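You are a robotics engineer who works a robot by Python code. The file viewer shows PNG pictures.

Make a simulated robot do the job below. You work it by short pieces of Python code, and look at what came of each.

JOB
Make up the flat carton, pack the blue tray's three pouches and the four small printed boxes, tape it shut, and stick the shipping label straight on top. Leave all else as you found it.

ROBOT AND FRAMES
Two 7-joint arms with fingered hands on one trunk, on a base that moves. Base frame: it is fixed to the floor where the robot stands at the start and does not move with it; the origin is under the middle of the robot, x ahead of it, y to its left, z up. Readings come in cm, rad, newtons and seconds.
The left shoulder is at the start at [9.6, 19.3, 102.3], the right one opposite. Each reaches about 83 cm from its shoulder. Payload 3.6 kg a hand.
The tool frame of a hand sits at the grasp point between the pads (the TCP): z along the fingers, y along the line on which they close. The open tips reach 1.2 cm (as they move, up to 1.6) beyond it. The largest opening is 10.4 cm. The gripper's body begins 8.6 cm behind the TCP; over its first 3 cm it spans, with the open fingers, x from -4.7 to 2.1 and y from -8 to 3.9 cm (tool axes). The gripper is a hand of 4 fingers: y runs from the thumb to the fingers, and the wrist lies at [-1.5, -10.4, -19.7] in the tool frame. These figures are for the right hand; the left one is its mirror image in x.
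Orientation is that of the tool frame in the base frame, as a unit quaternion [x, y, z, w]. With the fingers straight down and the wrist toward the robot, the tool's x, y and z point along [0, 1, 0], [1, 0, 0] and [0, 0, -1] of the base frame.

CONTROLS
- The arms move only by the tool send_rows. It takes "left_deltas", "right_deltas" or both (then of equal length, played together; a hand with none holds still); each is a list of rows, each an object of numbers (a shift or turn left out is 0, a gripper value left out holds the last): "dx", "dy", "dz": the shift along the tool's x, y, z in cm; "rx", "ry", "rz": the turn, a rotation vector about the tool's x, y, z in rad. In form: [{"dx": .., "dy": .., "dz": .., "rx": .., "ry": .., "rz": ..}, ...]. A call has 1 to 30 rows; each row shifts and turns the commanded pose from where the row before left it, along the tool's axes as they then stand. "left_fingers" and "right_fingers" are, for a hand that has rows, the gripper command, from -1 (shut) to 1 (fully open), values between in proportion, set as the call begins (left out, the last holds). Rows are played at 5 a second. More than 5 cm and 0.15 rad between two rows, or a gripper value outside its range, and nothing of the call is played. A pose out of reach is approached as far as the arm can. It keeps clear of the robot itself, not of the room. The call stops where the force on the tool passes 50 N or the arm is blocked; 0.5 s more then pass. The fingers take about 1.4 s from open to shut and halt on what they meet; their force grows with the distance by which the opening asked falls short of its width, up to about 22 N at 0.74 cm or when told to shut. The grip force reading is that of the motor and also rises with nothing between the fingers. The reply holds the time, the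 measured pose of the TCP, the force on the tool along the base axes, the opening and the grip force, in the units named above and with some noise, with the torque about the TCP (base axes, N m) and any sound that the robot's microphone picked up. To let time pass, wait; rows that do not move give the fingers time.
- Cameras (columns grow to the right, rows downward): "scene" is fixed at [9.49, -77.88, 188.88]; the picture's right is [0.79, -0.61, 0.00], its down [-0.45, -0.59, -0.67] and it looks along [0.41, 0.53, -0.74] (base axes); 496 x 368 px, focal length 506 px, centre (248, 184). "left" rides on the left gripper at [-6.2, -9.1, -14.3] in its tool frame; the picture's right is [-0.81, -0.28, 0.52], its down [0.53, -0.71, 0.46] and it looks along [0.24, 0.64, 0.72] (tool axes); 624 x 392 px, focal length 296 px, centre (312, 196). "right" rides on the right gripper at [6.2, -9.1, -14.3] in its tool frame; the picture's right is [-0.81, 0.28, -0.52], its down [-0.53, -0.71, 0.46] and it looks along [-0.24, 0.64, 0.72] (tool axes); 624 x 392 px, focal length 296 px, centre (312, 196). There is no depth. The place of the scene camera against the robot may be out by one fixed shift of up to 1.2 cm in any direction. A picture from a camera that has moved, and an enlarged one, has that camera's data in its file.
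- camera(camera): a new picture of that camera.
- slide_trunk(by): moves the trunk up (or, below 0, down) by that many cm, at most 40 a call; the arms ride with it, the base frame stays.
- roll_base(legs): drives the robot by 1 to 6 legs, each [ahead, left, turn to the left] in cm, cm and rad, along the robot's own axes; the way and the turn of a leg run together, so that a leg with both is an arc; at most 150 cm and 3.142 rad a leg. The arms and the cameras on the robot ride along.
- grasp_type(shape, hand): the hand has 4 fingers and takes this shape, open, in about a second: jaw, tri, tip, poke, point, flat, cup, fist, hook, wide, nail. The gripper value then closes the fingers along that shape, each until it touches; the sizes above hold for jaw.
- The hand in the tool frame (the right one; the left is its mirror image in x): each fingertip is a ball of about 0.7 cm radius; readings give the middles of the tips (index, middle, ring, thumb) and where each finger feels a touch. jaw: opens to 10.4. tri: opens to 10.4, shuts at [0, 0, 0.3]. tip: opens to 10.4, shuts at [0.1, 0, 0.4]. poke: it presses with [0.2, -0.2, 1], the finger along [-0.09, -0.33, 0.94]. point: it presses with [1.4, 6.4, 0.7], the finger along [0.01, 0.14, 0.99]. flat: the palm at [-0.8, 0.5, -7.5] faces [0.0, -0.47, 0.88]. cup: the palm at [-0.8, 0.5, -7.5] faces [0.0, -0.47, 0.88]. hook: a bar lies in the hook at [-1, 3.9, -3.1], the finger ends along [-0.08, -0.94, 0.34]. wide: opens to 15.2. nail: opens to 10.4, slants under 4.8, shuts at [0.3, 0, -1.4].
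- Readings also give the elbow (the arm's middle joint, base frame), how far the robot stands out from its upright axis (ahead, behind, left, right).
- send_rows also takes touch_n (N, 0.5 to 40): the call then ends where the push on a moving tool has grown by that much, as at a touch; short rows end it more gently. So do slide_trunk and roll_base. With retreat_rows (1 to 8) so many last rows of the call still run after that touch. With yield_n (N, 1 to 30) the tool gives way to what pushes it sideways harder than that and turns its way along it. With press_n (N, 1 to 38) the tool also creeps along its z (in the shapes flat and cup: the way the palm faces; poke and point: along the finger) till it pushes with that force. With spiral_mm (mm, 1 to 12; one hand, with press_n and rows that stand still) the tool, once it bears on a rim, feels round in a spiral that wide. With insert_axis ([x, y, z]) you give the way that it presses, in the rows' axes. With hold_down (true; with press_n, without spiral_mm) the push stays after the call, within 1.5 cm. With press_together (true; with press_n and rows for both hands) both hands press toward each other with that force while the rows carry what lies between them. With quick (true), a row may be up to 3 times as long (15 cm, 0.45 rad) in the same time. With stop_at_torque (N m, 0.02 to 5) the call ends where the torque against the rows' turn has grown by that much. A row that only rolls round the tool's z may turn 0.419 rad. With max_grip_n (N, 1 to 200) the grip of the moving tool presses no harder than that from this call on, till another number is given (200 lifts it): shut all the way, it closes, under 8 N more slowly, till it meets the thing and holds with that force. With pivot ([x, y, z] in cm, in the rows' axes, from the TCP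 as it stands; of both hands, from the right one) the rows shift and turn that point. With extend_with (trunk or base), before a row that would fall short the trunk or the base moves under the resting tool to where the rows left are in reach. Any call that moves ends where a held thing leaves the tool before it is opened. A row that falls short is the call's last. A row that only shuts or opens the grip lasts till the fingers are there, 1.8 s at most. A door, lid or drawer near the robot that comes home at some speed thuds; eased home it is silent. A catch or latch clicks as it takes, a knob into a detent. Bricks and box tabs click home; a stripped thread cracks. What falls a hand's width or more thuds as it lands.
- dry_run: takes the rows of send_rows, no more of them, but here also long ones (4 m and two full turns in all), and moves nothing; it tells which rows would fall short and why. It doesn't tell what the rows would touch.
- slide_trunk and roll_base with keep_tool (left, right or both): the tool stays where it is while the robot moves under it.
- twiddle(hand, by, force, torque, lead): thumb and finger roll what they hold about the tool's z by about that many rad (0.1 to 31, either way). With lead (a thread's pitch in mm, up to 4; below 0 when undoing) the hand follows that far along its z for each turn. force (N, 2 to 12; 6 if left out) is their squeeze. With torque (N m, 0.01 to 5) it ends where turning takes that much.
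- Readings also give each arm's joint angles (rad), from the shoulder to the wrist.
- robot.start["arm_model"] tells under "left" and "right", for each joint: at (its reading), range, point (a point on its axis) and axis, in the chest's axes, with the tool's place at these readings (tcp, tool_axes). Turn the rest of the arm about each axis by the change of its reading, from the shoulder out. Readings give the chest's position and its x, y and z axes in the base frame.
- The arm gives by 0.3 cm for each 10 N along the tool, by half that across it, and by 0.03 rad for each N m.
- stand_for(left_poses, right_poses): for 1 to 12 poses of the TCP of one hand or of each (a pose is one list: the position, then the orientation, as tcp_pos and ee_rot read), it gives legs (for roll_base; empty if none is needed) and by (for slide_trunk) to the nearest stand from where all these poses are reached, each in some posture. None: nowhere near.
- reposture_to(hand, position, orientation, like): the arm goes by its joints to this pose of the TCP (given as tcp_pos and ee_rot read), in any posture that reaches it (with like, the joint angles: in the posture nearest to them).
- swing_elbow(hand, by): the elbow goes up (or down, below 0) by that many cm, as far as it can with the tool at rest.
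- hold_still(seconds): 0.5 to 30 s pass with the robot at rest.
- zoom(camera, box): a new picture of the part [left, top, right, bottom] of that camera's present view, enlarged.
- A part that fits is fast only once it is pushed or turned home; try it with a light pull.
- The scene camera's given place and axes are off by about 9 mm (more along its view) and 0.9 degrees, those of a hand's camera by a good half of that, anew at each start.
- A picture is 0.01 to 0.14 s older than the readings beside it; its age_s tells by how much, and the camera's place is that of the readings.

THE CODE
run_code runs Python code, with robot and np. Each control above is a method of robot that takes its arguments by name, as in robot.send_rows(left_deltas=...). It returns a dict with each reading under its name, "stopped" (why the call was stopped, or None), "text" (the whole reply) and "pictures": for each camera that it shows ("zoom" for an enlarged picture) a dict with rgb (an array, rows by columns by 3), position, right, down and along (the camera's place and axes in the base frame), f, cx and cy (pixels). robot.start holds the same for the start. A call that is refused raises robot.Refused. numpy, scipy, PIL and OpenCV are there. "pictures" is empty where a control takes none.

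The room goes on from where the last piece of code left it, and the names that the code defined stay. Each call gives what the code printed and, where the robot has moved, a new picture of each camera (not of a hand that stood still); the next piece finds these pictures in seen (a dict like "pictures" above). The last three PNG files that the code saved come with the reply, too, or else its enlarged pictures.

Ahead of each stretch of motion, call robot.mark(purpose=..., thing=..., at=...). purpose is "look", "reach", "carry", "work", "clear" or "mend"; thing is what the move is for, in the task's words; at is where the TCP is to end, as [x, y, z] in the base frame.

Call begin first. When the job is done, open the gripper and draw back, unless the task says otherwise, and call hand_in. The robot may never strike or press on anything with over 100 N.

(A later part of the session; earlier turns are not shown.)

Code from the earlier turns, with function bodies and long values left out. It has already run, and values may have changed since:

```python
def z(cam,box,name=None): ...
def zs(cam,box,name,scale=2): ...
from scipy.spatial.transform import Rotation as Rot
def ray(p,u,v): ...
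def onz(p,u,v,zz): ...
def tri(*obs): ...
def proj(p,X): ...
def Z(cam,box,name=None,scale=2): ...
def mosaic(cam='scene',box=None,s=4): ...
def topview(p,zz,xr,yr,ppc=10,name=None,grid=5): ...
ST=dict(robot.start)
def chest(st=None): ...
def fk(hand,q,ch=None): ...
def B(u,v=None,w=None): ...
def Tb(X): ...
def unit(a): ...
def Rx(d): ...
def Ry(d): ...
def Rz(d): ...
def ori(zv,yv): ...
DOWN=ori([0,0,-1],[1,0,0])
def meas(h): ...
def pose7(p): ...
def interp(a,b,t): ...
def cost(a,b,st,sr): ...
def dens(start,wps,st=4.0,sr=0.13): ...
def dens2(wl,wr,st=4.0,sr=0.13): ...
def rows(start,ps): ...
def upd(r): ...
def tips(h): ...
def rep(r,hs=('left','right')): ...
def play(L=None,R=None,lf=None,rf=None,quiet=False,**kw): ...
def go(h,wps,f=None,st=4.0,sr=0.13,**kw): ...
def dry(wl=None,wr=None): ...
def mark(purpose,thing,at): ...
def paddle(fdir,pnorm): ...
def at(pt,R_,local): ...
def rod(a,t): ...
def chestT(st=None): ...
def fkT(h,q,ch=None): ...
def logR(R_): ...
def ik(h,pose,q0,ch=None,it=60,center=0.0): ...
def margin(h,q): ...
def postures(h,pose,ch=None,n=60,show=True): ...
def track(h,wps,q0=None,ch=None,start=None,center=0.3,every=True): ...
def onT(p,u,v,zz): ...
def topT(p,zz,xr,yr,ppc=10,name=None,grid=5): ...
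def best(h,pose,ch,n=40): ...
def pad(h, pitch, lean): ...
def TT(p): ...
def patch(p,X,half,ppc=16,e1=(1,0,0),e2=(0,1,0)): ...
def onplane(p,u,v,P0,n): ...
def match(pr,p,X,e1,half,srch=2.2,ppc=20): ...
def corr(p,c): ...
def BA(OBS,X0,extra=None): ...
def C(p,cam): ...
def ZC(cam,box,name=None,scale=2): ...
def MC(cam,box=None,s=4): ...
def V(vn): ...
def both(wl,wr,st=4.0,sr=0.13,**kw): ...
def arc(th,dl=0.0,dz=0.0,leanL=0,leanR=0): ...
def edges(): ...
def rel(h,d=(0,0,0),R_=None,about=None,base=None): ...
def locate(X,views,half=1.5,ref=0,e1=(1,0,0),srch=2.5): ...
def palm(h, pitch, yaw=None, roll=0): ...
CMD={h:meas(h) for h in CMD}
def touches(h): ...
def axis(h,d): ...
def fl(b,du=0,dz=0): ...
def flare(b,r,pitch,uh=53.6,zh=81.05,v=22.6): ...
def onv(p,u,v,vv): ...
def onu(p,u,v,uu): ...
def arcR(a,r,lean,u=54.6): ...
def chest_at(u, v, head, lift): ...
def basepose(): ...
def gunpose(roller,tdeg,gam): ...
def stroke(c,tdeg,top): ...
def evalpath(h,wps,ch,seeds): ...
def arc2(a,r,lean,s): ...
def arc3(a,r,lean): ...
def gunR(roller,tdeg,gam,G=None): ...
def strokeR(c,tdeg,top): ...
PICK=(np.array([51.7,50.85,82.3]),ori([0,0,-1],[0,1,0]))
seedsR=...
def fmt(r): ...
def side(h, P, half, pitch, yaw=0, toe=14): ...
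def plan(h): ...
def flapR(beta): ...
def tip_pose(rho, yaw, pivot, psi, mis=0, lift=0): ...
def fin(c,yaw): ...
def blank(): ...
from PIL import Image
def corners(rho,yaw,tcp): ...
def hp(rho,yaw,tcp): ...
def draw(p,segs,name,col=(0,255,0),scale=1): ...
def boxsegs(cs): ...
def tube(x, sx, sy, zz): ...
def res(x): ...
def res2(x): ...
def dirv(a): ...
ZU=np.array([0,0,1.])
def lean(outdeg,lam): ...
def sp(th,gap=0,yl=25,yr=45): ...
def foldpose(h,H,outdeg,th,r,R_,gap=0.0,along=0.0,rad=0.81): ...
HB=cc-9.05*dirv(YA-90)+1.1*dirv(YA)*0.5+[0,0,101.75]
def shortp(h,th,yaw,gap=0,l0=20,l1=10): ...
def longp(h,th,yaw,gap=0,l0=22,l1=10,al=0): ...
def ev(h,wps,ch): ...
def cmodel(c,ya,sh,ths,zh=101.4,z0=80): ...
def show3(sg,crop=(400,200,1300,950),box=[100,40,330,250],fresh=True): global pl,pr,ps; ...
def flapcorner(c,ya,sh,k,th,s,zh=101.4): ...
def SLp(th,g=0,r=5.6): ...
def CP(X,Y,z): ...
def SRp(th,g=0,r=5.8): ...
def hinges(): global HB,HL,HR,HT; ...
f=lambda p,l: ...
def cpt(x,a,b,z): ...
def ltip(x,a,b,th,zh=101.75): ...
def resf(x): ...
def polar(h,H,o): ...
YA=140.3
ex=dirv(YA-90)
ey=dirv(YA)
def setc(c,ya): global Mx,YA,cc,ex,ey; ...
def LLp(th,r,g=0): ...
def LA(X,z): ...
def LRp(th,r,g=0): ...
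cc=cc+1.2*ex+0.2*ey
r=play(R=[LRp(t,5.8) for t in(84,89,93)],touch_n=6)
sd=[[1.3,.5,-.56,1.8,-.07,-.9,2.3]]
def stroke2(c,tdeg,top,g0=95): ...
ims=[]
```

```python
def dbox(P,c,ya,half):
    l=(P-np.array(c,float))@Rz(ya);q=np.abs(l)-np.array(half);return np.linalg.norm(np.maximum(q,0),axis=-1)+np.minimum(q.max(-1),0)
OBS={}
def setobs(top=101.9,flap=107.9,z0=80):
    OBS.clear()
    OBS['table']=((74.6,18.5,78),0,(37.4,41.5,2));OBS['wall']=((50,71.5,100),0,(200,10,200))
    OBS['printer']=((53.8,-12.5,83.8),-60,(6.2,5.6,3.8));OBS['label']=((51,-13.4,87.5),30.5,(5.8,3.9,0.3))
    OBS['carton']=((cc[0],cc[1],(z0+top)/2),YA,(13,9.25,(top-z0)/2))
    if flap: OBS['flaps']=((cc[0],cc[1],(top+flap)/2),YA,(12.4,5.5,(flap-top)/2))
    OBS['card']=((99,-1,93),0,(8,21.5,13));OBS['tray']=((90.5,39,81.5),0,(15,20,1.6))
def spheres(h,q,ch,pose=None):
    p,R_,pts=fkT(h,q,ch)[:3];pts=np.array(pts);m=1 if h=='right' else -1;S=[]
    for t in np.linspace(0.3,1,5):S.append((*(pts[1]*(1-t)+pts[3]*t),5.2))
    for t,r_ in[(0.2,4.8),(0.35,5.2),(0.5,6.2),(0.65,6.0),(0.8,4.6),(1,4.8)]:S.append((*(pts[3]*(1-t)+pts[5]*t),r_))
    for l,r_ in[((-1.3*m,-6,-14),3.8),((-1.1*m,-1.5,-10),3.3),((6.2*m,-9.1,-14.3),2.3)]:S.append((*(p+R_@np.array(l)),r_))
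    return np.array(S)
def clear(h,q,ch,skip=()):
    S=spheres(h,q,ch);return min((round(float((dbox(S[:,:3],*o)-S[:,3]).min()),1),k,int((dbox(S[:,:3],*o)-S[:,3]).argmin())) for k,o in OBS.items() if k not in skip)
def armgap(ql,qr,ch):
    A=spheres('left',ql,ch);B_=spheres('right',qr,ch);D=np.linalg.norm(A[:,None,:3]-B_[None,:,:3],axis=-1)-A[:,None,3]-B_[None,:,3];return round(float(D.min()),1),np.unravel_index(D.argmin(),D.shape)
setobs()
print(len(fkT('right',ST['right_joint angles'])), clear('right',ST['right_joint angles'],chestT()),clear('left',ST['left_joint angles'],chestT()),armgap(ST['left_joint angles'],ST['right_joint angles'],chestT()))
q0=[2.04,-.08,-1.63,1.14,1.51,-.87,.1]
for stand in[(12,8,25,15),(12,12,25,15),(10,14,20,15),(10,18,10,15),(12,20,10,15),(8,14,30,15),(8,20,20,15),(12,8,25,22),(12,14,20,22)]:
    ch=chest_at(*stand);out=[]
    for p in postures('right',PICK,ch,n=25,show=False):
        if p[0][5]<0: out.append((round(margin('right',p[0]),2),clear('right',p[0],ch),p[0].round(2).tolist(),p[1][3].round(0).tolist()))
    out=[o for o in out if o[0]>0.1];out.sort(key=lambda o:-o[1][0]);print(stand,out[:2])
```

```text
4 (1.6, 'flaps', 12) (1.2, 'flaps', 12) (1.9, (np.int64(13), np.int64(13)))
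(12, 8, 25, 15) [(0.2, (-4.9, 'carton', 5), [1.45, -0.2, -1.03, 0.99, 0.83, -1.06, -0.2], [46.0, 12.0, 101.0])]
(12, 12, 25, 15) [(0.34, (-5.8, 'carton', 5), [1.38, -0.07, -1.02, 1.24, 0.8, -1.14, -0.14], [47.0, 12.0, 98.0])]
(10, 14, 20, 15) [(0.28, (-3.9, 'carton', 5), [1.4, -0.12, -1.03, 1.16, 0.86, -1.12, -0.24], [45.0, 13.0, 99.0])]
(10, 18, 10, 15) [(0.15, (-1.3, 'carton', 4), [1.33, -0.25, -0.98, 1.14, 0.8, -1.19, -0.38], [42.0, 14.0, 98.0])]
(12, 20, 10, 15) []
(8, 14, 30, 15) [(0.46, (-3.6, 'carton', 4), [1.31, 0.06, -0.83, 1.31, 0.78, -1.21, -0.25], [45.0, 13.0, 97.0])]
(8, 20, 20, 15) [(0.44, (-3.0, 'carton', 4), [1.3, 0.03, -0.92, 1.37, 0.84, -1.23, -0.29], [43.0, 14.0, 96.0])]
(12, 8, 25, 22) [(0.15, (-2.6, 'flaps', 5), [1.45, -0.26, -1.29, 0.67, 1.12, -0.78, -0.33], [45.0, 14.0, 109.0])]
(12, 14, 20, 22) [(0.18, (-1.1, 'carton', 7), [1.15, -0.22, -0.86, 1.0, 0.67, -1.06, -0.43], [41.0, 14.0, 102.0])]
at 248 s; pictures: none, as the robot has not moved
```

```python
def swivel(h,pose,q,ch,step=0.08,n=40):
    q,e,_=ik(h,pose,np.array(q,float),ch,it=80)
    if e>0.01:return []
    out=[q.copy()]
    for sg in(1,-1):
        qq=q.copy();prev=None
        for i in range(n):
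            p0,R0=fkT(h,qq,ch)[:2];J=np.zeros((6,7))
            for j in range(7):
                d=qq.copy();d[j]+=1e-4;p1,R1=fkT(h,d,ch)[:2];J[:3,j]=(p1-p0)/1e-4/30;J[3:,j]=Rot.from_matrix(R1@R0.T).as_rotvec()/1e-4
            nv=np.linalg.svd(J)[2][-1]
            if prev is None: nv=nv*sg*np.sign(nv[np.abs(nv).argmax()])
            elif nv@prev<0:nv=-nv
            prev=nv;q2,e,_=ik(h,pose,qq+step*nv/np.abs(nv).max(),ch,it=10)
            if e>0.01 or margin(h,q2)<0.02:break
            qq=q2;out.append(qq.copy())
    return out
for stand in[(12,8,25,15),(12,12,25,15),(10,14,20,15),(8,14,30,15),(8,20,20,15),(6,20,30,15),(12,14,20,22),(12,14,28,22)]:
    ch=chest_at(*stand);o=[(clear('right',q,ch),round(margin('right',q),2),q.round(2).tolist(),np.array(fkT('right',q,ch)[2])[3].round(0).tolist()) for q in swivel('right',PICK,q0,ch) if margin('right',q)>0.12]
    o.sort(key=lambda x:-x[0][0]);print(stand,o[:1])
```

```text
(12, 8, 25, 15) [((-3.0, 'flaps', 7), 0.12, [2.13, -0.28, -2.33, 0.99, 2.24, -0.35, -0.16], [49.0, 16.0, 117.0])]
(12, 12, 25, 15) [((-1.7, 'carton', 4), 0.17, [1.19, -0.23, -0.66, 1.24, 0.51, -1.31, -0.37], [42.0, 15.0, 95.0])]
(10, 14, 20, 15) [((-0.4, 'carton', 7), 0.14, [1.23, -0.26, -0.71, 1.16, 0.58, -1.28, -0.43], [40.0, 15.0, 96.0])]
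(8, 14, 30, 15) [((1.8, 'carton', 8), 0.16, [1.11, -0.24, -0.34, 1.31, 0.38, -1.43, -0.58], [37.0, 18.0, 94.0])]
(8, 20, 20, 15) [((2.1, 'carton', 8), 0.18, [1.08, -0.23, -0.49, 1.37, 0.48, -1.46, -0.59], [36.0, 19.0, 93.0])]
(6, 20, 30, 15) [((4.1, 'carton', 8), 0.13, [1.0, -0.28, -0.11, 1.5, 0.29, -1.59, -0.78], [32.0, 23.0, 92.0])]
(12, 14, 20, 22) [((-0.7, 'carton', 7), 0.15, [1.13, -0.25, -0.8, 1.0, 0.62, -1.08, -0.47], [41.0, 14.0, 102.0])]
(12, 14, 28, 22) [((0.9, 'carton', 7), 0.15, [0.96, -0.25, -0.46, 1.19, 0.38, -1.23, -0.58], [38.0, 16.0, 99.0])]
at 248 s; pictures: none, as the robot has not moved
```

```python
GH=(np.array([71.8,47.25,82.85]),np.array([[-1.,0,0],[0,1,0],[0,0,-1]]))
def grip(psi,a=20.1,c=0.3): return (np.array([a,3.6,c]),Ry(-psi))
def tool(G,g): return (G[0]+G[1]@g[0],G[1]@g[1])
def gunG(roller,tdeg,gam):
    t=dirv(tdeg);g=np.radians(gam);a=np.cos(g)*t+np.sin(g)*ZU;b=-np.sin(g)*t+np.cos(g)*ZU
    return (np.array(roller,float),np.column_stack([a,b,np.cross(a,b)]))
print(tool(GH,grip(30)))
def best(h,pose,ch,seeds,mm=0.2):
    o=[]
    for q_ in seeds:
        for q in swivel(h,pose,q_,ch,step=0.12,n=25):
            if margin(h,q)>mm:o.append((clear(h,q,ch),round(margin(h,q),2),q.round(2).tolist(),np.array(fkT(h,q,ch)[2])[3].round(0).tolist()))
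    o.sort(key=lambda x:-x[0][0]);return o[0] if o else None
for psi in(20,35,45):
    for stand in[(1.9,0.7,9.2,15),(2,6,25,15),(6,8,25,15),(4,12,25,15),(2,12,35,15),(4,16,20,15)]:
        print(psi,stand,best('right',tool(GH,grip(psi)),chest_at(*stand),[q0]))
```

```text
(array([51.7 , 50.85, 82.55]), array([[-0.87,  0.  ,  0.5 ],
       [ 0.  ,  1.  ,  0.  ],
       [-0.5 ,  0.  , -0.87]]))
20 (1.9, 0.7, 9.2, 15) None
20 (2, 6, 25, 15) None
20 (6, 8, 25, 15) ((0.2, 'carton', 5), 0.21, [1.45, -0.2, -1.06, 1.01, 0.5, -1.0, -0.21], [40.0, 12.0, 100.0])
20 (4, 12, 25, 15) ((2.9, 'carton', 5), 0.26, [1.29, -0.14, -0.83, 1.19, 0.39, -1.12, -0.39], [37.0, 13.0, 97.0])
20 (2, 12, 35, 15) ((6.5, 'carton', 7), 0.25, [1.11, -0.16, -0.37, 1.34, 0.17, -1.25, -0.65], [32.0, 17.0, 93.0])
20 (4, 16, 20, 15) ((4.0, 'carton', 5), 0.26, [1.23, -0.14, -0.83, 1.29, 0.39, -1.16, -0.45], [36.0, 14.0, 95.0])
35 (1.9, 0.7, 9.2, 15) None
35 (2, 6, 25, 15) None
35 (6, 8, 25, 15) ((1.2, 'carton', 5), 0.22, [1.4, -0.18, -1.2, 1.12, 0.2, -1.0, -0.06], [40.0, 12.0, 99.0])
35 (4, 12, 25, 15) ((6.2, 'carton', 5), 0.22, [1.14, -0.19, -0.82, 1.3, 0.02, -1.08, -0.42], [34.0, 13.0, 94.0])
35 (2, 12, 35, 15) ((8.1, 'table', 12), 0.24, [1.0, -0.16, -0.47, 1.44, -0.07, -1.12, -0.64], [30.0, 15.0, 91.0])
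35 (4, 16, 20, 15) ((7.7, 'carton', 5), 0.21, [1.07, -0.19, -0.81, 1.4, 0.04, -1.1, -0.52], [32.0, 14.0, 92.0])
45 (1.9, 0.7, 9.2, 15) None
45 (2, 6, 25, 15) None
45 (6, 8, 25, 15) ((2.4, 'carton', 4), 0.21, [1.36, -0.19, -1.26, 1.15, -0.02, -1.01, 0.0], [39.0, 11.0, 98.0])
45 (4, 12, 25, 15) ((6.0, 'table', 13), 0.22, [1.09, -0.18, -0.88, 1.33, -0.18, -1.02, -0.38], [32.0, 13.0, 93.0])
45 (2, 12, 35, 15) ((6.0, 'table', 13), 0.41, [1.07, 0.01, -0.77, 1.47, -0.15, -1.07, -0.36], [33.0, 13.0, 92.0])
45 (4, 16, 20, 15) ((6.0, 'table', 13), 0.29, [1.11, -0.11, -1.02, 1.43, -0.1, -1.04, -0.33], [33.0, 12.0, 92.0])
at 248 s; pictures: none, as the robot has not moved
```

```python
def strokeG(c,tdeg,top,g0=92):
    t=dirv(tdeg);c=np.array([c[0],c[1],top])
    return [gunG(c+s_*t+[0,0,h],tdeg,g) for s_,h,g in[(-14.2,-5,g0),(-13,1.2,85),(0,1.2,72),(13,1.2,50),(14.2,-6.5,42),(14.2,-6.5,62)]]
def along(h,wps,ch,seeds,skip=('flaps',),mm=0.08):
    res_=[]
    for q_ in seeds:
        for q in swivel(h,wps[0],q_,ch,step=0.25,n=10):
            qs=[];m=9;cl=(99,);ok=True;a=wps[0];q=q.copy()
            for b in wps:
                for p in dens(a,[b],8,0.3):
                    q,e,pts=ik(h,p,q,ch,it=30,center=0.15);m=min(m,margin(h,q))
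                    if e>0.01:ok=False;break
                a=b;qs.append(q.copy());cl=min(cl,clear(h,q,ch,skip))
                if not ok:break
            if ok:res_.append((round(m,2),cl,qs))
    res_.sort(key=lambda r:-(min(r[0],0.35)+0.03*min(r[1][0],6)));return res_[0] if res_ else None
for psi in(15,30,40):
    for stand in[(1.9,0.7,9.2,15),(4,12,25,15),(0,12,25,15),(2,12,15,15),(2,12,35,15),(0,6,10,15)]:
        r_=along('right',[tool(G_,grip(psi)) for G_ in strokeG(cc,YA,101.9)],chest_at(*stand),sd)
        print(psi,stand,None if r_ is None else (r_[0],r_[1],r_[2][0].round(2).tolist(),r_[2][-2].round(2).tolist()))
```

```text
15 (1.9, 0.7, 9.2, 15) (0.15, (10.1, 'table', 4), [1.72, 0.49, -0.89, 1.52, 0.4, -0.94, 2.16], [1.13, -0.2, -1.41, 1.96, -1.13, -1.43, 1.77])
15 (4, 12, 25, 15) None
15 (0, 12, 25, 15) None
15 (2, 12, 15, 15) None
15 (2, 12, 35, 15) None
15 (0, 6, 10, 15) (0.26, (9.7, 'table', 4), [1.61, 0.53, -0.66, 1.49, 0.48, -0.91, 1.92], [1.07, -0.04, -1.33, 2.15, -1.11, -1.36, 1.71])
30 (1.9, 0.7, 9.2, 15) (0.01, (12.4, 'table', 4), [1.79, 0.38, -0.79, 1.41, 0.52, -1.2, 1.83], [1.13, -0.36, -1.39, 1.87, -1.13, -1.64, 1.54])
30 (4, 12, 25, 15) None
30 (0, 12, 25, 15) None
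30 (2, 12, 15, 15) (0.04, (10.2, 'carton', 4), [1.57, 0.69, -0.44, 1.61, 0.65, -1.26, 1.61], [0.8, -0.1, -1.24, 2.37, -1.29, -1.47, 1.25])
30 (2, 12, 35, 15) None
30 (0, 6, 10, 15) (0.09, (11.4, 'carton', 4), [1.63, 0.27, -0.34, 1.38, 0.38, -1.27, 1.46], [1.06, -0.21, -1.32, 2.08, -1.13, -1.59, 1.45])
40 (1.9, 0.7, 9.2, 15) None
40 (4, 12, 25, 15) (0.0, (1.3, 'carton', 4), [2.06, -0.35, 1.17, 1.75, -0.72, -1.5, 0.08], [0.7, -0.21, -1.21, 2.38, -1.55, -1.58, 1.03])
40 (0, 12, 25, 15) (0.03, (3.7, 'carton', 4), [1.94, -0.2, 1.0, 1.56, -0.57, -1.51, 0.27], [0.77, -0.16, -1.08, 2.38, -1.41, -1.55, 1.05])
40 (2, 12, 15, 15) (0.0, (7.1, 'carton', 4), [1.6, 0.11, 0.18, 1.52, 0.08, -1.63, 0.96], [0.79, -0.24, -1.24, 2.29, -1.38, -1.58, 1.1])
40 (2, 12, 35, 15) None
40 (0, 6, 10, 15) (0.0, (11.4, 'carton', 4), [1.75, 0.25, -0.4, 1.27, 0.38, -1.4, 1.38], [1.02, -0.34, -1.29, 2.0, -1.21, -1.67, 1.28])
at 248 s; pictures: none, as the robot has not moved
```

```python
g18=grip(18)
for stand in[(4,10,25),(4,13,20),(4,13,27),(1,13,27),(6,15,15),(2,16,20),(4,9,32)]:
    ch=chest_at(*stand,15);o=[(int(np.array(fkT('right',q,ch)[2])[3][2]),clear('right',q,ch)[0],round(margin('right',q),2)) for q in swivel('right',tool(GH,g18),q0,ch,step=0.2,n=15)]
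    o.sort();print(stand,o[::2])
for stand in[(0,6,10),(-2,6,10),(0,3,10),(0,8,5),(-2,4,15),(2,6,3),(-2,8,14)]:
    r_=along('right',[tool(G_,g18) for G_ in strokeG(cc,YA,101.9)],chest_at(*stand,15),sd)
    print(stand,None if r_ is None else (r_[0],r_[1],r_[2][0].round(2).tolist(),r_[2][-2].round(2).tolist()))
```

```text
(4, 10, 25) [(96, 5.8, 0.03), (98, 2.3, 0.22), (102, -0.9, 0.33), (108, -1.4, 0.35), (113, 0.3, 0.29), (118, 3.1, 0.12)]
(4, 13, 20) [(96, 5.0, 0.1), (99, 1.1, 0.26), (104, -0.9, 0.33), (110, -1.2, 0.31), (116, 2.1, 0.19)]
(4, 13, 27) [(94, 5.5, 0.16), (95, 3.5, 0.28), (99, -1.3, 0.45), (105, -2.8, 0.52), (111, -2.4, 0.49), (118, 1.4, 0.28)]
(1, 13, 27) [(95, 6.2, 0.17), (96, 4.6, 0.28), (100, 0.8, 0.44), (105, -0.5, 0.51), (111, -0.9, 0.49), (116, 2.2, 0.31)]
(6, 15, 15) [(95, 5.4, 0.03), (98, 0.9, 0.21), (104, -1.7, 0.29), (111, -1.9, 0.26), (117, 2.0, 0.12)]
(2, 16, 20) [(95, 5.5, 0.19), (97, 3.8, 0.29), (101, -0.1, 0.41), (107, -0.7, 0.44), (114, 1.0, 0.37), (119, 3.8, 0.11)]
(4, 9, 32) [(95, 4.6, 0.18), (96, 2.5, 0.29), (100, -1.6, 0.45), (105, -2.8, 0.51), (111, -2.3, 0.48), (117, 1.3, 0.28)]
(0, 6, 10) (0.25, (9.8, 'table', 4), [1.76, 0.62, -0.91, 1.47, 0.57, -0.88, 2.04], [1.09, -0.06, -1.34, 2.14, -1.1, -1.44, 1.67])
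(-2, 6, 10) (0.29, (10.8, 'table', 4), [1.91, 0.64, -1.14, 1.36, 0.64, -0.75, 2.13], [1.15, -0.03, -1.33, 2.12, -1.04, -1.44, 1.72])
(0, 3, 10) (0.2, (10.5, 'table', 4), [1.66, 0.45, -0.7, 1.44, 0.45, -0.97, 1.91], [1.13, -0.14, -1.36, 2.03, -1.1, -1.45, 1.71])
(0, 8, 5) (0.26, (10.3, 'table', 4), [2.03, 0.62, -1.34, 1.39, 0.68, -0.68, 2.25], [1.14, -0.06, -1.4, 2.17, -1.04, -1.45, 1.7])
(-2, 4, 15) (0.29, (10.2, 'table', 4), [1.87, 0.73, -1.09, 1.44, 0.59, -0.81, 2.17], [1.13, -0.03, -1.28, 2.1, -1.08, -1.45, 1.7])
(2, 6, 3) (0.17, (10.1, 'table', 4), [1.8, 0.48, -0.96, 1.45, 0.55, -0.88, 2.06], [1.11, -0.16, -1.45, 2.1, -1.09, -1.45, 1.69])
(-2, 8, 14) (0.2, (10.0, 'table', 4), [1.64, 0.65, -0.66, 1.45, 0.59, -0.9, 1.84], [1.05, 0.05, -1.24, 2.23, -1.08, -1.4, 1.64])
at 248 s; pictures: none, as the robot has not moved
```

```python
CMD['left']=meas('left');l0=CMD['left'];r0=CMD['right']
mark('clear','long flaps of the carton',l0[0]+[0,0,10])
st_=[(0,1.5),(0.3,3.2),(1.0,5.0),(1.6,7.0),(1.8,10.5)]
r=play([(l0[0]+x*ex+z*ZU,l0[1]) for x,z in st_],[(r0[0]-x*ex+(z-0.3)*ZU,r0[1]) for x,z in st_])
CMD['left']=meas('left')
show3(cmodel(cc,YA,-1,[None,None,50,50]))
```

```text
t 249.8 stopped: None
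  left p [ 61.37  19.08 113.05] err [-0.11  0.35 -0.62] 0.8deg F [ 0.12 -0.08 -0.4 ] M [-0.02 -0.    0.01] gap 0.01 grip 15.2 
      q [ 2.15  0.53 -1.19  1.13  1.71 -1.41  0.27] elbow [ 31.45  38.23 120.65]
  right p [ 57.03  13.41 112.97] err [ 0.32  0.23 -0.15] 0.7deg F [-0.61 -0.    0.  ] M [ 0.01  0.01 -0.01] gap 0.01 grip 14.9 
      q [ 2.35  0.31 -1.48  1.73  1.09 -1.59  1.76] elbow [ 42.04 -19.84 125.9 ]
  > left joints allow a turn about the tool's z of: [0.698, -1.396]
  > right joints allow a turn about the tool's z of: [1.047, -2.967]
at 250 s; pictures: scene, right, left, a.png, b.png, c.png
```

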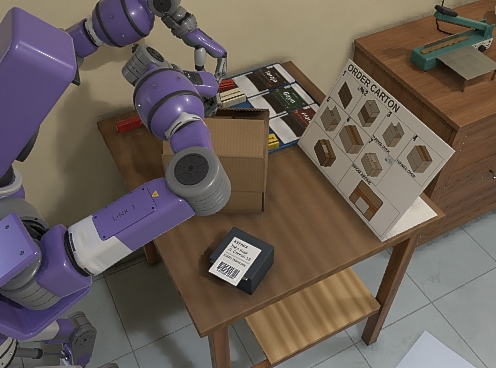

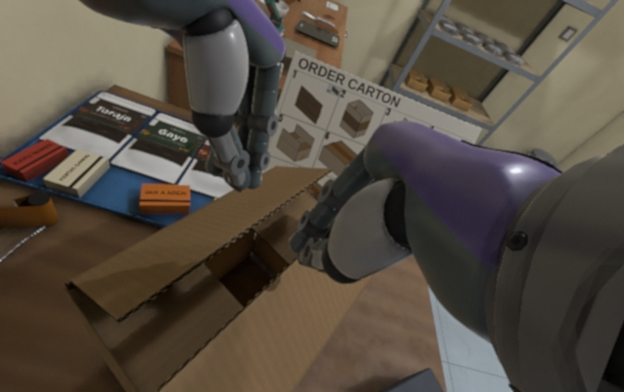

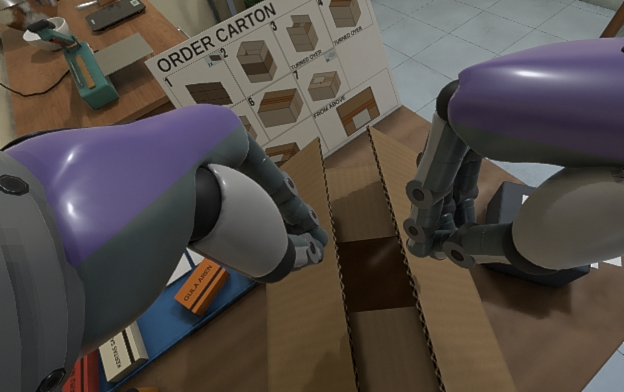

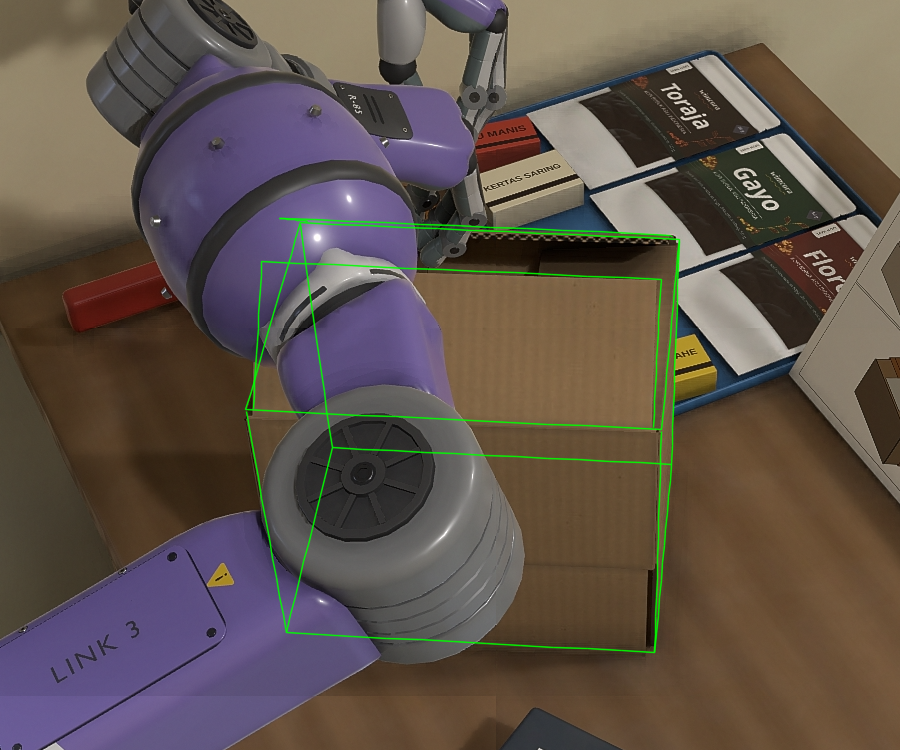

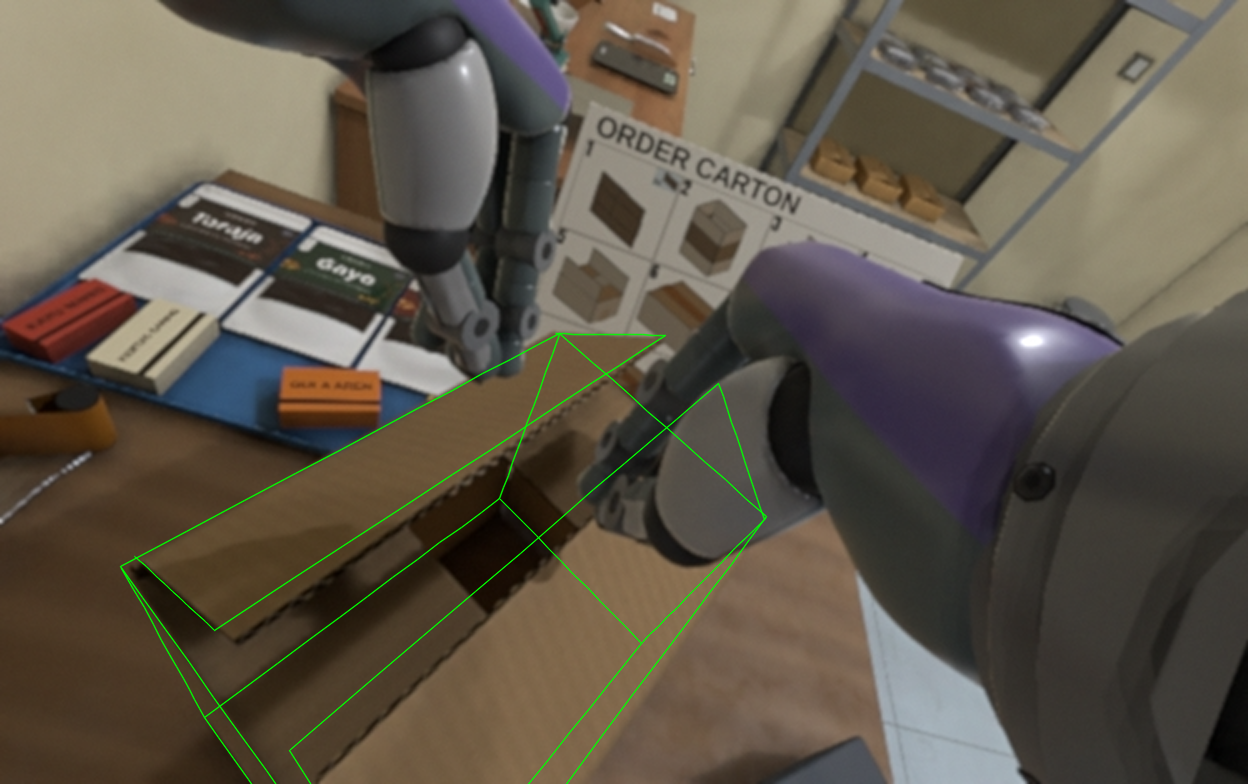

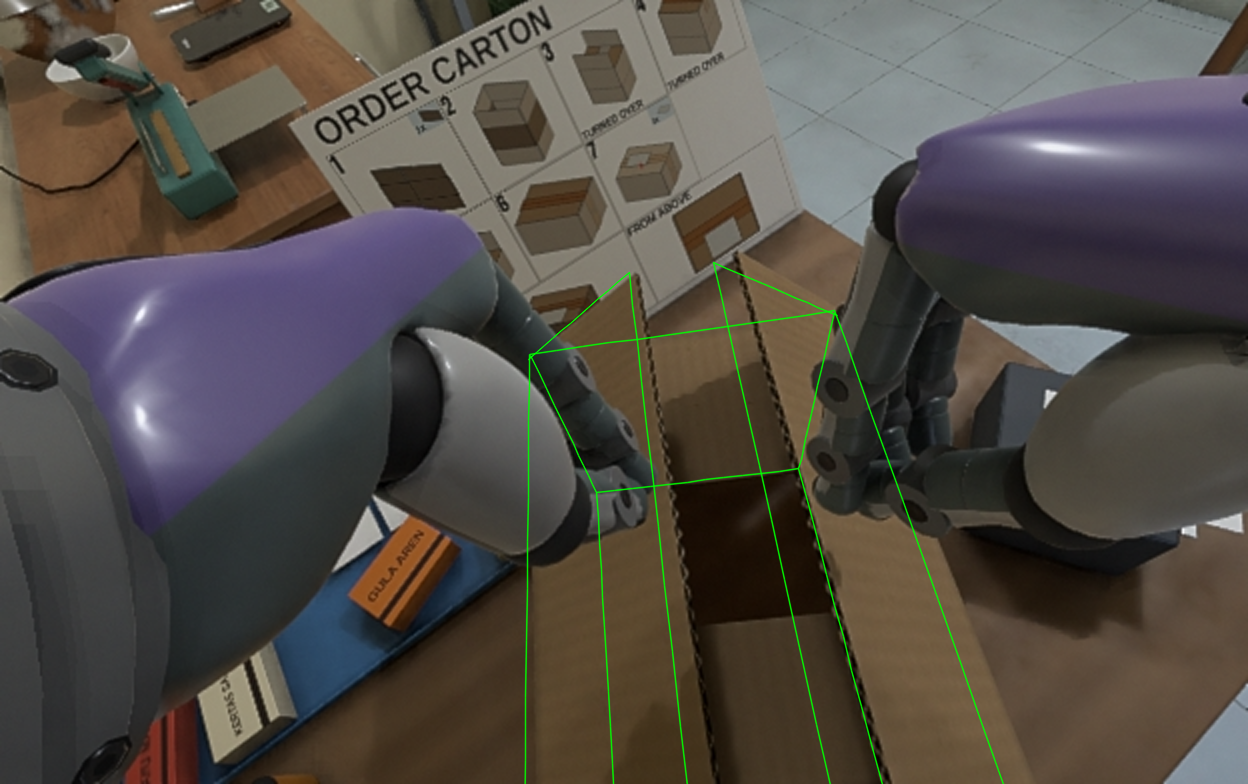

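```python
setobs(flap=108.5)
def carry(p,s0,s1):
    R_=Rz(s1[2]-s0[2]);return (R_@(p[0]-np.array([s0[0],s0[1],0]))+np.array([s1[0],s1[1],0]),R_@p[1])
S_now=basepose();S_f=(2,14,24);S_t=(-2,6,10);chf=chest_at(*S_f,15);cht=chest_at(*S_t,15)
PK=tool(GH,g18)
pre_f=(np.array([50,43,113.]),PK[1]);preR=carry(pre_f,S_f,S_now);print('preR now',preR[0])
qr=track('right',[preR]);print(clear('right',qr,chestT()),clear('right',qr,chf))
ql0=np.array(ST['left_joint angles'])
for tcp,pitch,yaw in[((50,18,130),55,-15),((48,19,134),65,-15),((46,18,128),50,-20),((46,20,138),75,-15)]:
    P=carry((np.array(tcp,float),Rz(yaw)@Ry(-pitch)@DOWN),(0,0,0),S_now)
    q=track('left',[P],every=False);o=[]
    for q_ in swivel('left',P,q,chestT(),step=0.15,n=20):
        el=np.array(fkT('left',q_,chf)[2])[3];o.append((clear('left',q_,chf)[:2],round(margin('left',q_),2),armgap(q_,qr,chestT())[0],el.round(0).tolist(),q_.round(2).tolist()))
    o=[x for x in o if x[1]>0.15];o.sort(key=lambda x:-x[0][0]);print(tcp,'tcp at fetch',carry(P,S_now,S_f)[0],o[0],o[len(o)//2])
```

```text
preR now [ 55.71  16.49 113.  ]
   right [ 2.18  0.29 -1.25  1.56  1.33 -1.32  0.03] err 0.000 m 0.45 elbow [ 43.02 -18.84 121.74] wrist [ 48.53   7.58 132.22]
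(11.0, 'flaps', 12) (11.2, 'flaps', 5)
Traceback (most recent call last):
  File "code127", line 14, in <module>
    o=[x for x in o if x[1]>0.15];o.sort(key=lambda x:-x[0][0]);print(tcp,'tcp at fetch',carry(P,S_now,S_f)[0],o[0],o[len(o)//2])
                                                                                                               ~^^^
IndexError: list index out of range
at 250 s; pictures: none, as the robot has not moved
```

```python
for tcp,pitch,yaw in[((54,17,130),50,-15),((52,18,138),60,-15),((50,18,144),70,-15),((44,22,100),30,-10),((40,24,92),20,0),((50,22,122),30,-10)]:
    P=carry((np.array(tcp,float),Rz(yaw)@Ry(-pitch)@DOWN),(0,0,0),S_now)
    q=track('left',[P],every=False);o=[]
    for q_ in swivel('left',P,q,chestT(),step=0.15,n=20):
        el=np.array(fkT('left',q_,chf)[2])[3];o.append((clear('left',q_,chf)[:2],round(margin('left',q_),2),armgap(q_,qr,chestT())[0],el.round(0).tolist(),q_.round(2).tolist()))
    o=[x for x in o if x[1]>0.12];o.sort(key=lambda x:-x[0][0]);print(tcp,'tcp at fetch',carry(P,S_now,S_f)[0],o[:1],o[len(o)//2:len(o)//2+1])
```

```text
(54, 17, 130) tcp at fetch [ 44.42  51.49 130.  ] [((5.9, 'wall'), 0.17, 11.3, [26.0, 49.0, 105.0], [1.6, 0.07, 0.14, 2.21, 0.4, -1.83, -0.02])] [((-8.4, 'wall'), 0.3, 11.3, [9.0, 65.0, 114.0], [1.78, 0.93, -0.51, 2.21, 0.81, -1.27, 0.75])]
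(52, 18, 138) tcp at fetch [ 42.18  51.59 138.  ] [((6.6, 'wall'), 0.13, 10.0, [31.0, 44.0, 112.0], [1.83, -0.15, 0.32, 2.18, 0.24, -1.88, -0.26])] [((-8.2, 'wall'), 0.17, 15.0, [-1.0, 64.0, 126.0], [2.8, 1.22, -1.57, 2.18, 0.84, -0.84, 1.15])]
(50, 18, 144) tcp at fetch [ 40.36  50.78 144.  ] [((7.4, 'wall'), 0.23, 9.6, [30.0, 45.0, 114.0], [1.9, -0.12, 0.3, 2.17, 0.28, -1.77, -0.19])] [((-8.0, 'wall'), 0.16, 16.8, [-2.0, 64.0, 126.0], [2.81, 1.21, -1.49, 2.17, 0.73, -0.83, 1.22])]
(44, 22, 100) tcp at fetch [ 33.25  51.99 100.  ] [] []
(40, 24, 92) tcp at fetch [28.78 52.19 92.  ] [] []
(50, 22, 122) tcp at fetch [ 38.73  54.43 122.  ] [((-5.3, 'wall'), 0.15, 13.9, [14.0, 62.0, 107.0], [1.54, 0.68, -0.08, 2.26, 0.87, -1.86, 0.49])] [((-9.3, 'wall'), 0.25, 13.9, [4.0, 66.0, 114.0], [1.72, 1.09, -0.46, 2.26, 1.08, -1.49, 0.74])]
at 250 s; pictures: none, as the robot has not moved
```

```python
PL_=carry((np.array([55,16,133.]),Rz(-15)@Ry(-58)@DOWN),(0,0,0),S_now)
q,e,_=ik('left',PL_,np.array([1.6,0.07,0.14,2.21,0.4,-1.83,-0.02]));qpark=q.copy();print(q,e,margin('left',q),clear('left',q,chf))
for t in np.linspace(0,1,6):
    qq=ql0*(1-t)+q*t;print(fkT('left',qq)[0],clear('left',qq,chestT()),armgap(qq,qr,chestT())[0])
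def repo(h,p,q):
    p7=pose7(p);r=upd(robot.reposture_to(hand=h,position=p7[:3],orientation=p7[3:],like=[float(x) for x in q]));CMD[h]=p;rep(r,[h]);return r
r=dry(None,[preR])
mark('reach','tape gun',preR[0])
r=go('right',[preR],f=0.25,sr=0.14)
mark('clear','carton',PL_[0])
r=repo('left',PL_,qpark);print(clear('left',ST['left_joint angles'],chf))
```

```text
[ 1.6   0.04  0.13  2.2   0.36 -1.68 -0.03] 5.851646632276708e-05 0.31070373954069597 (6.6, 'wall', 8)
[ 61.5   18.98 112.89] (10.2, 'flaps', 12) 3.0
[ 60.44  12.81 115.61] (13.4, 'flaps', 12) -1.0
[ 59.51   9.54 120.54] (14.4, 'flaps', 7) -1.4
[ 58.39  10.25 126.63] (13.7, 'flaps', 5) 0.0
[ 56.66  15.72 131.7 ] (12.1, 'flaps', 4) 4.6
[ 53.63  25.3  133.  ] (11.1, 'carton', 4) 10.6
every row is in reach
right fingertips at the last pose, as now bent (base frame): [[57.4, 7.6, 112.2], [58.8, 6.7, 112.7], [60.1, 6.3, 113.5], [57.8, 6.8, 112.7]]
t 252.5 stopped: None
  right p [ 55.68  16.75 112.77] err [-0.04  0.26 -0.23] 1.0deg F [-1.44 -1.06 -1.  ] M [ 0.02 -0.03  0.05] gap 6.31 grip 0.0 
      q [ 2.3   0.31 -1.43  1.55  1.46 -1.18  0.04] elbow [ 42.37 -19.36 124.84]
  > left_touch: [-, -, -, [-0.16, -3.68, -4.56]]
  > right_touch: [-, -, [-3.57, 5.33, -4.07], -]
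  > right joints allow a turn about the tool's z of: [1.571, -1.222]
t 256.5 stopped: None
  left p [ 53.59  25.28 132.95] err [-0.04 -0.02 -0.05] 0.3deg F [-0.21 -0.54 -0.3 ] M [ 0.   -0.01  0.02] gap 0.01 grip 15.1 
      q [ 0.23  2.15  0.69  2.2   0.43 -0.64  1.8 ] elbow [  8.42  46.2  134.44]
(-4.0, 'wall', 4)
at 256 s; pictures: scene, right, left
```

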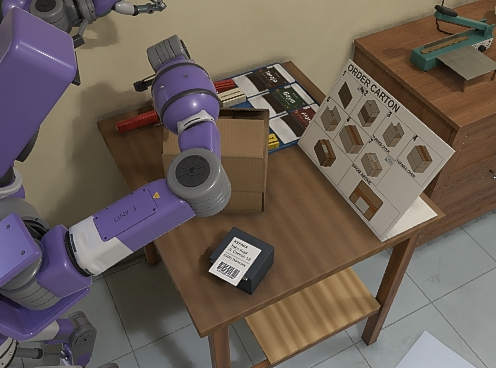

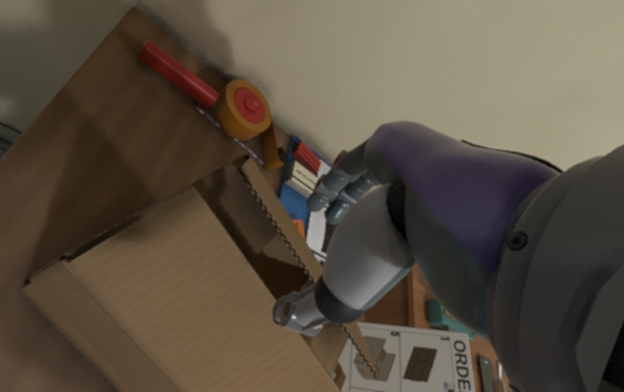

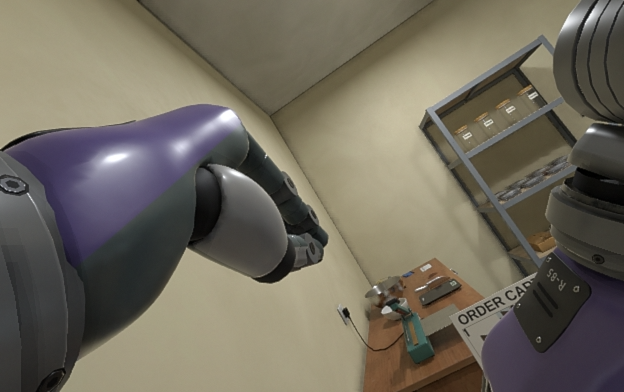

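```python
ql=np.array(ST['left_joint angles'])
o=swivel('left',PL_,ql,chestT(),step=0.15,n=40)
o.sort(key=lambda q:np.array(fkT('left',q)[2])[3][2])
for q in o[::2]:print(q.round(2),np.array(fkT('left',q)[2])[3].round(0),'m %.2f'%margin('left',q),clear('left',q,chf)[:2],clear('left',q,chestT())[:2])
for t in np.linspace(0,1,6):
    qq=ql*(1-t)+qpark*t;print(fkT('left',qq)[0],clear('left',qq,chestT()),armgap(qq,ST['right_joint angles'],chestT())[0])
```

```text
[-1.03  2.05  2.19  2.2   0.68 -1.01  1.02] [ 18.  49. 120.] m 0.12 (-9.2, 'wall') (6.9, 'wall')
[-0.78  2.    1.89  2.2   0.67 -0.93  1.15] [ 16.  50. 122.] m 0.31 (-9.1, 'wall') (6.5, 'wall')
[-0.52  1.98  1.59  2.2   0.65 -0.86  1.26] [ 14.  50. 125.] m 0.31 (-8.6, 'wall') (6.6, 'wall')
[-0.26  1.99  1.29  2.2   0.61 -0.79  1.39] [ 12.  49. 128.] m 0.31 (-7.8, 'wall') (7.0, 'wall')
[-0.01  2.04  0.99  2.2   0.55 -0.72  1.55] [ 10.  48. 131.] m 0.31 (-6.4, 'wall') (8.0, 'wall')
[ 0.23  2.15  0.68  2.2   0.43 -0.64  1.79] [  8.  46. 135.] m 0.31 (-4.0, 'wall') (9.9, 'wall')
[ 0.39  2.3   0.45  2.2   0.26 -0.57  2.1 ] [  7.  43. 138.] m 0.27 (-0.7, 'wall') (12.9, 'wall')
[ 0.47  2.44  0.31  2.2   0.07 -0.55  2.41] [  6.  40. 141.] m 0.12 (2.6, 'wall') (16.1, 'wall')
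[ 53.66  25.23 132.97] (10.0, 'wall', 4) 10.4
[ 47.93  42.63 138.15] (5.3, 'wall', 4) 21.2
[ 44.02  52.64 134.13] (5.0, 'wall', 4) 26.7
[ 46.43  52.29 128.02] (8.6, 'wall', 12) 24.6
[ 52.03  42.06 127.11] (16.6, 'wall', 12) 17.9
[ 53.62  25.32 132.98] (11.1, 'carton', 4) 10.5
at 256 s; pictures: none, as the robot has not moved
```

```python
qr=np.array(ST['right_joint angles']);S_f=(2.5,13,24);chf=chest_at(*S_f,15)
for d in[(10,0,3),(14,0,3),(18,2,3)]:
    P=(PL_[0]+np.array(d),PL_[1]);q=track('left',[P],every=False,center=0)
    print(d,q.round(2),np.array(fkT('left',q)[2])[3].round(0),clear('left',q,chf),armgap(q,qr,chestT())[0],carry(P,S_now,S_f)[0])
    o=swivel('left',P,q,chestT(),step=0.15,n=4)
    for q_ in o[1::2]:print('    ',q_.round(2),np.array(fkT('left',q_)[2])[3].round(0),'m %.2f'%margin('left',q_),clear('left',q_,chf)[:2])
```

```text
(10, 0, 3) [-0.01  2.39  0.79  1.78  0.39 -0.47  1.87] [ 16.  42. 137.] (-0.8, 'wall', 4) 6.6 [ 55.91  52.54 136.  ]
     [ 0.05  2.44  0.69  1.78  0.31 -0.44  2.03] [ 15.  41. 139.] m 0.12 (0.5, 'wall')
     [ 0.13  2.54  0.53  1.78  0.13 -0.41  2.33] [ 15.  39. 141.] m 0.02 (3.0, 'wall')
     [-0.17  2.31  1.03  1.78  0.53 -0.54  1.59] [ 17.  44. 134.] m 0.26 (-3.1, 'wall')
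     [-0.4   2.25  1.34  1.78  0.62 -0.63  1.33] [ 19.  46. 130.] m 0.32 (-5.0, 'wall')
(14, 0, 3) [-0.12  2.48  0.82  1.62  0.36 -0.41  1.9 ] [ 19.  41. 137.] (-0.1, 'wall', 4) 6.4 [ 59.77  53.56 136.  ]
     [-0.07  2.52  0.73  1.62  0.28 -0.39  2.06] [ 19.  40. 138.] m 0.05 (1.0, 'wall')
     [-0.25  2.4   1.04  1.62  0.51 -0.46  1.61] [ 20.  42. 134.] m 0.16 (-2.1, 'wall')
     [-0.45  2.34  1.33  1.62  0.61 -0.55  1.33] [ 22.  44. 131.] m 0.22 (-3.9, 'wall')
(18, 2, 3) [-0.23  2.54  0.84  1.4   0.33 -0.29  1.91] [ 22.  39. 136.] (-0.1, 'wall', 7) 8.6 [ 63.13  56.52 136.  ]
     [-0.27  2.51  0.92  1.4   0.42 -0.3   1.77] [ 22.  40. 135.] m 0.06 (-0.5, 'wall')
     [-0.37  2.46  1.11  1.4   0.58 -0.36  1.47] [ 23.  41. 133.] m 0.11 (-1.8, 'wall')
at 256 s; pictures: none, as the robot has not moved
```

```python
def jpath(h,qa,qb,ch=None,other=None):
    A=fkT(h,qa,ch)[0];B_=fkT(h,qb,ch)[0];dv=0;sk=0;cl=(99,);ag=99
    for t in np.linspace(0,1,11):
        qq=np.array(qa)*(1-t)+np.array(qb)*t;P=fkT(h,qq,ch)[0];d=B_-A;u=np.clip((P-A)@d/max(d@d,1e-6),0,1)
        dv=max(dv,np.linalg.norm(P-A-u*d));sk=max(sk,min(A[2],B_[2])-P[2]);cl=min(cl,clear(h,qq,ch or chestT()))
        if other is not None:ag=min(ag,(armgap(qq,other,ch or chestT()) if h=='left' else armgap(other,qq,ch or chestT()))[0])
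    return round(dv,1),round(sk,1),cl,ag
rs=np.random.RandomState(1);out=[]
for i in range(400):
    q=qpark+rs.uniform(-1,1,7)*[0.5,0.3,0.6,0.3,0.9,0.5,1.0]
    if margin('left',q)<0.2:continue
    cl=clear('left',q,chf);tv=fkT('left',q,chf)[0]
    if cl[0]<5 or tv[1]>53 or tv[2]<122 or armgap(q,qr,chestT())[0]<7:continue
    j=jpath('left',ql,q,None,qr);out.append((j,q.round(2).tolist(),fkT('left',q)[0].round(0).tolist(),cl[0]))
out.sort(key=lambda o:o[0][0])
for o in out[:6]:print(o)
print(jpath('left',ql0,ql,None,qr))
```

```text
((np.float64(20.3), np.float64(3.0), (4.6, 'wall', 4), 5.6), [2.02, 0.12, -0.46, 2.19, 1.01, -1.35, 0.27], [39.0, -5.0, 138.0], 7.7)
((np.float64(24.6), 0, (4.6, 'wall', 4), 10.4), [1.74, -0.03, 0.11, 2.27, 0.45, -1.25, 0.81], [44.0, 18.0, 151.0], 10.0)
((np.float64(26.6), np.float64(1.8), (4.6, 'wall', 4), 10.4), [1.64, -0.03, 0.36, 2.31, 0.7, -1.62, -0.32], [47.0, 25.0, 138.0], 5.6)
((np.float64(26.6), np.float64(0.7), (4.5, 'wall', 4), 9.0), [2.1, -0.0, -0.12, 1.93, 1.25, -1.71, 0.44], [38.0, 1.0, 143.0], 10.4)
((np.float64(26.7), np.float64(6.1), (4.6, 'wall', 4), 8.7), [1.59, -0.15, 0.29, 2.22, 0.86, -1.79, 0.95], [46.0, 14.0, 135.0], 7.0)
((np.float64(27.0), 0, (4.6, 'wall', 4), 9.6), [1.78, -0.08, 0.1, 2.26, 0.14, -1.3, 0.42], [46.0, 23.0, 151.0], 11.3)
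(np.float64(37.2), np.float64(5.5), (-1.2, 'wall', 12), 3.0)
at 256 s; pictures: none, as the robot has not moved
```

```python
mark('mend','left arm',PL_[0])
try:
    r=repo('left',PL_,qpark)
except robot.Refused as e: print('refused',e)
print(clear('left',ST['left_joint angles'],chf))
```

```text
t 256.8 stopped: None
  left p [ 53.6   25.29 132.93] err [-0.03 -0.01 -0.07] 0.3deg F [-0.95  0.24 -0.7 ] M [0.03 0.01 0.02] gap 0.01 grip 14.9 
      q [ 0.23  2.15  0.69  2.2   0.43 -0.64  1.8 ] elbow [  8.5   46.4  134.56]
(-3.0, 'wall', 4)
at 257 s; pictures: scene
```

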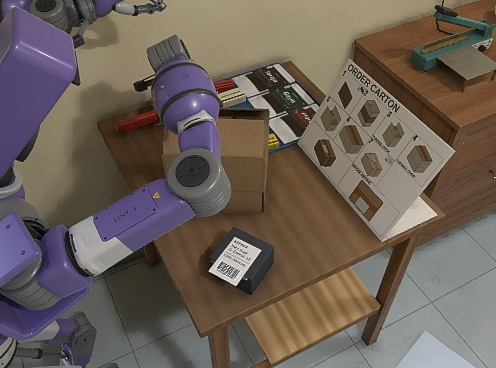

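```python
r=upd(robot.swing_elbow(hand='left',by=7));rep(r,['left'])
for S_ in[(2.5,13,24),(4,11,24),(4,12,22),(5,10,25)]:
    ch=chest_at(*S_,15);o=[(int(np.array(fkT('right',q,ch)[2])[3][2]),clear('right',q,ch)[0],round(margin('right',q),2)) for q in swivel('right',PK,q0,ch,step=0.15,n=15)];o.sort()
    print(S_,clear('left',ST['left_joint angles'],ch),o[-5:])
print(robot.stand_for(right_poses=[pose7(PK)])['text'])
```

```text
t 258.1 stopped: None
  left p [ 53.77  25.42 133.12] err [0.14 0.12 0.12] 0.4deg F [-0.28 -0.76  0.1 ] M [-0.02 -0.    0.01] gap 0.01 grip 15.6 
      q [ 0.47  2.44  0.31  2.2   0.08 -0.55  2.4 ] elbow [  5.8   40.13 141.07]
(2.5, 13, 24) (3.6, 'wall', 4) [(111, -1.3, 0.41), (113, -0.3, 0.38), (115, 1.3, 0.33), (117, 2.3, 0.26), (119, 3.3, 0.11)]
(4, 11, 24) (5.6, 'wall', 4) [(111, -1.6, 0.34), (113, -0.6, 0.31), (115, 1.0, 0.26), (117, 2.1, 0.21), (118, 3.0, 0.11)]
(4, 12, 22) (4.4, 'wall', 4) [(110, -1.5, 0.32), (113, -0.4, 0.29), (115, 1.2, 0.25), (117, 2.2, 0.19), (118, 3.2, 0.11)]
(5, 10, 25) (6.7, 'wall', 4) [(111, -2.2, 0.33), (113, -0.9, 0.3), (115, 0.7, 0.25), (117, 1.8, 0.19), (118, 2.8, 0.09)]
legs: [[15.0, 15.0, 0.0]]
by: -10.0
at 258 s; pictures: scene
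```

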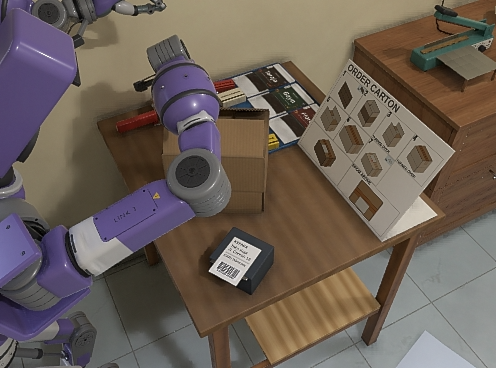

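```python
def leg_to(S1):
    S0=basepose();hm=(S0[2]+S1[2])/2;d=Rz(-hm)@np.array([S1[0]-S0[0],S1[1]-S0[1],0]);return [float(d[0]),float(d[1]),float(np.radians(S1[2]-S0[2]))]
def roll_to(S1,**kw):
    lg=leg_to(S1);r=upd(robot.roll_base(legs=[lg],**kw));rep(r)
    for h in('left','right'):CMD[h]=meas(h)
    print('base',np.round(basepose(),1));return r
S_f=(2.8,12.3,25)
for t in np.linspace(0,1,5):
    S_=np.array(basepose())*(1-t)+np.array(S_f)*t;ch=chest_at(*S_,15);print(clear('left',ST['left_joint angles'],ch),clear('right',ST['right_joint angles'],ch))
mark('reach','tape gun',pre_f[0])
r=roll_to(S_f)
```

```text
(15.7, 'wall', 4) (10.4, 'flaps', 12)
(12.6, 'wall', 4) (10.4, 'flaps', 12)
(9.7, 'wall', 4) (10.8, 'flaps', 12)
(6.9, 'wall', 4) (13.2, 'flaps', 12)
(4.4, 'wall', 4) (13.8, 'flaps', 7)
t 260.0 stopped: None
  left p [ 45.8   49.9  133.01] err [-7.83 24.59  0.01] 15.9deg F [-0.41  0.03  0.7 ] M [-0.06 -0.02 -0.03] gap 0.01 grip 14.8 
      q [ 0.47  2.44  0.31  2.2   0.08 -0.55  2.4 ] elbow [ -4.14  51.19 141.03]
  right p [ 50.15  42.1  112.74] err [-5.56 25.61 -0.26] 16.4deg F [ 0.07 -0.39  0.7 ] M [-0.04 -0.01 -0.01] gap 6.32 grip 0.0 
      q [ 2.33  0.31 -1.45  1.54  1.49 -1.16  0.04] elbow [ 47.02   3.7  125.75]
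base [ 3.1 11.9 25.1]
at 260 s; pictures: scene, right, left
```

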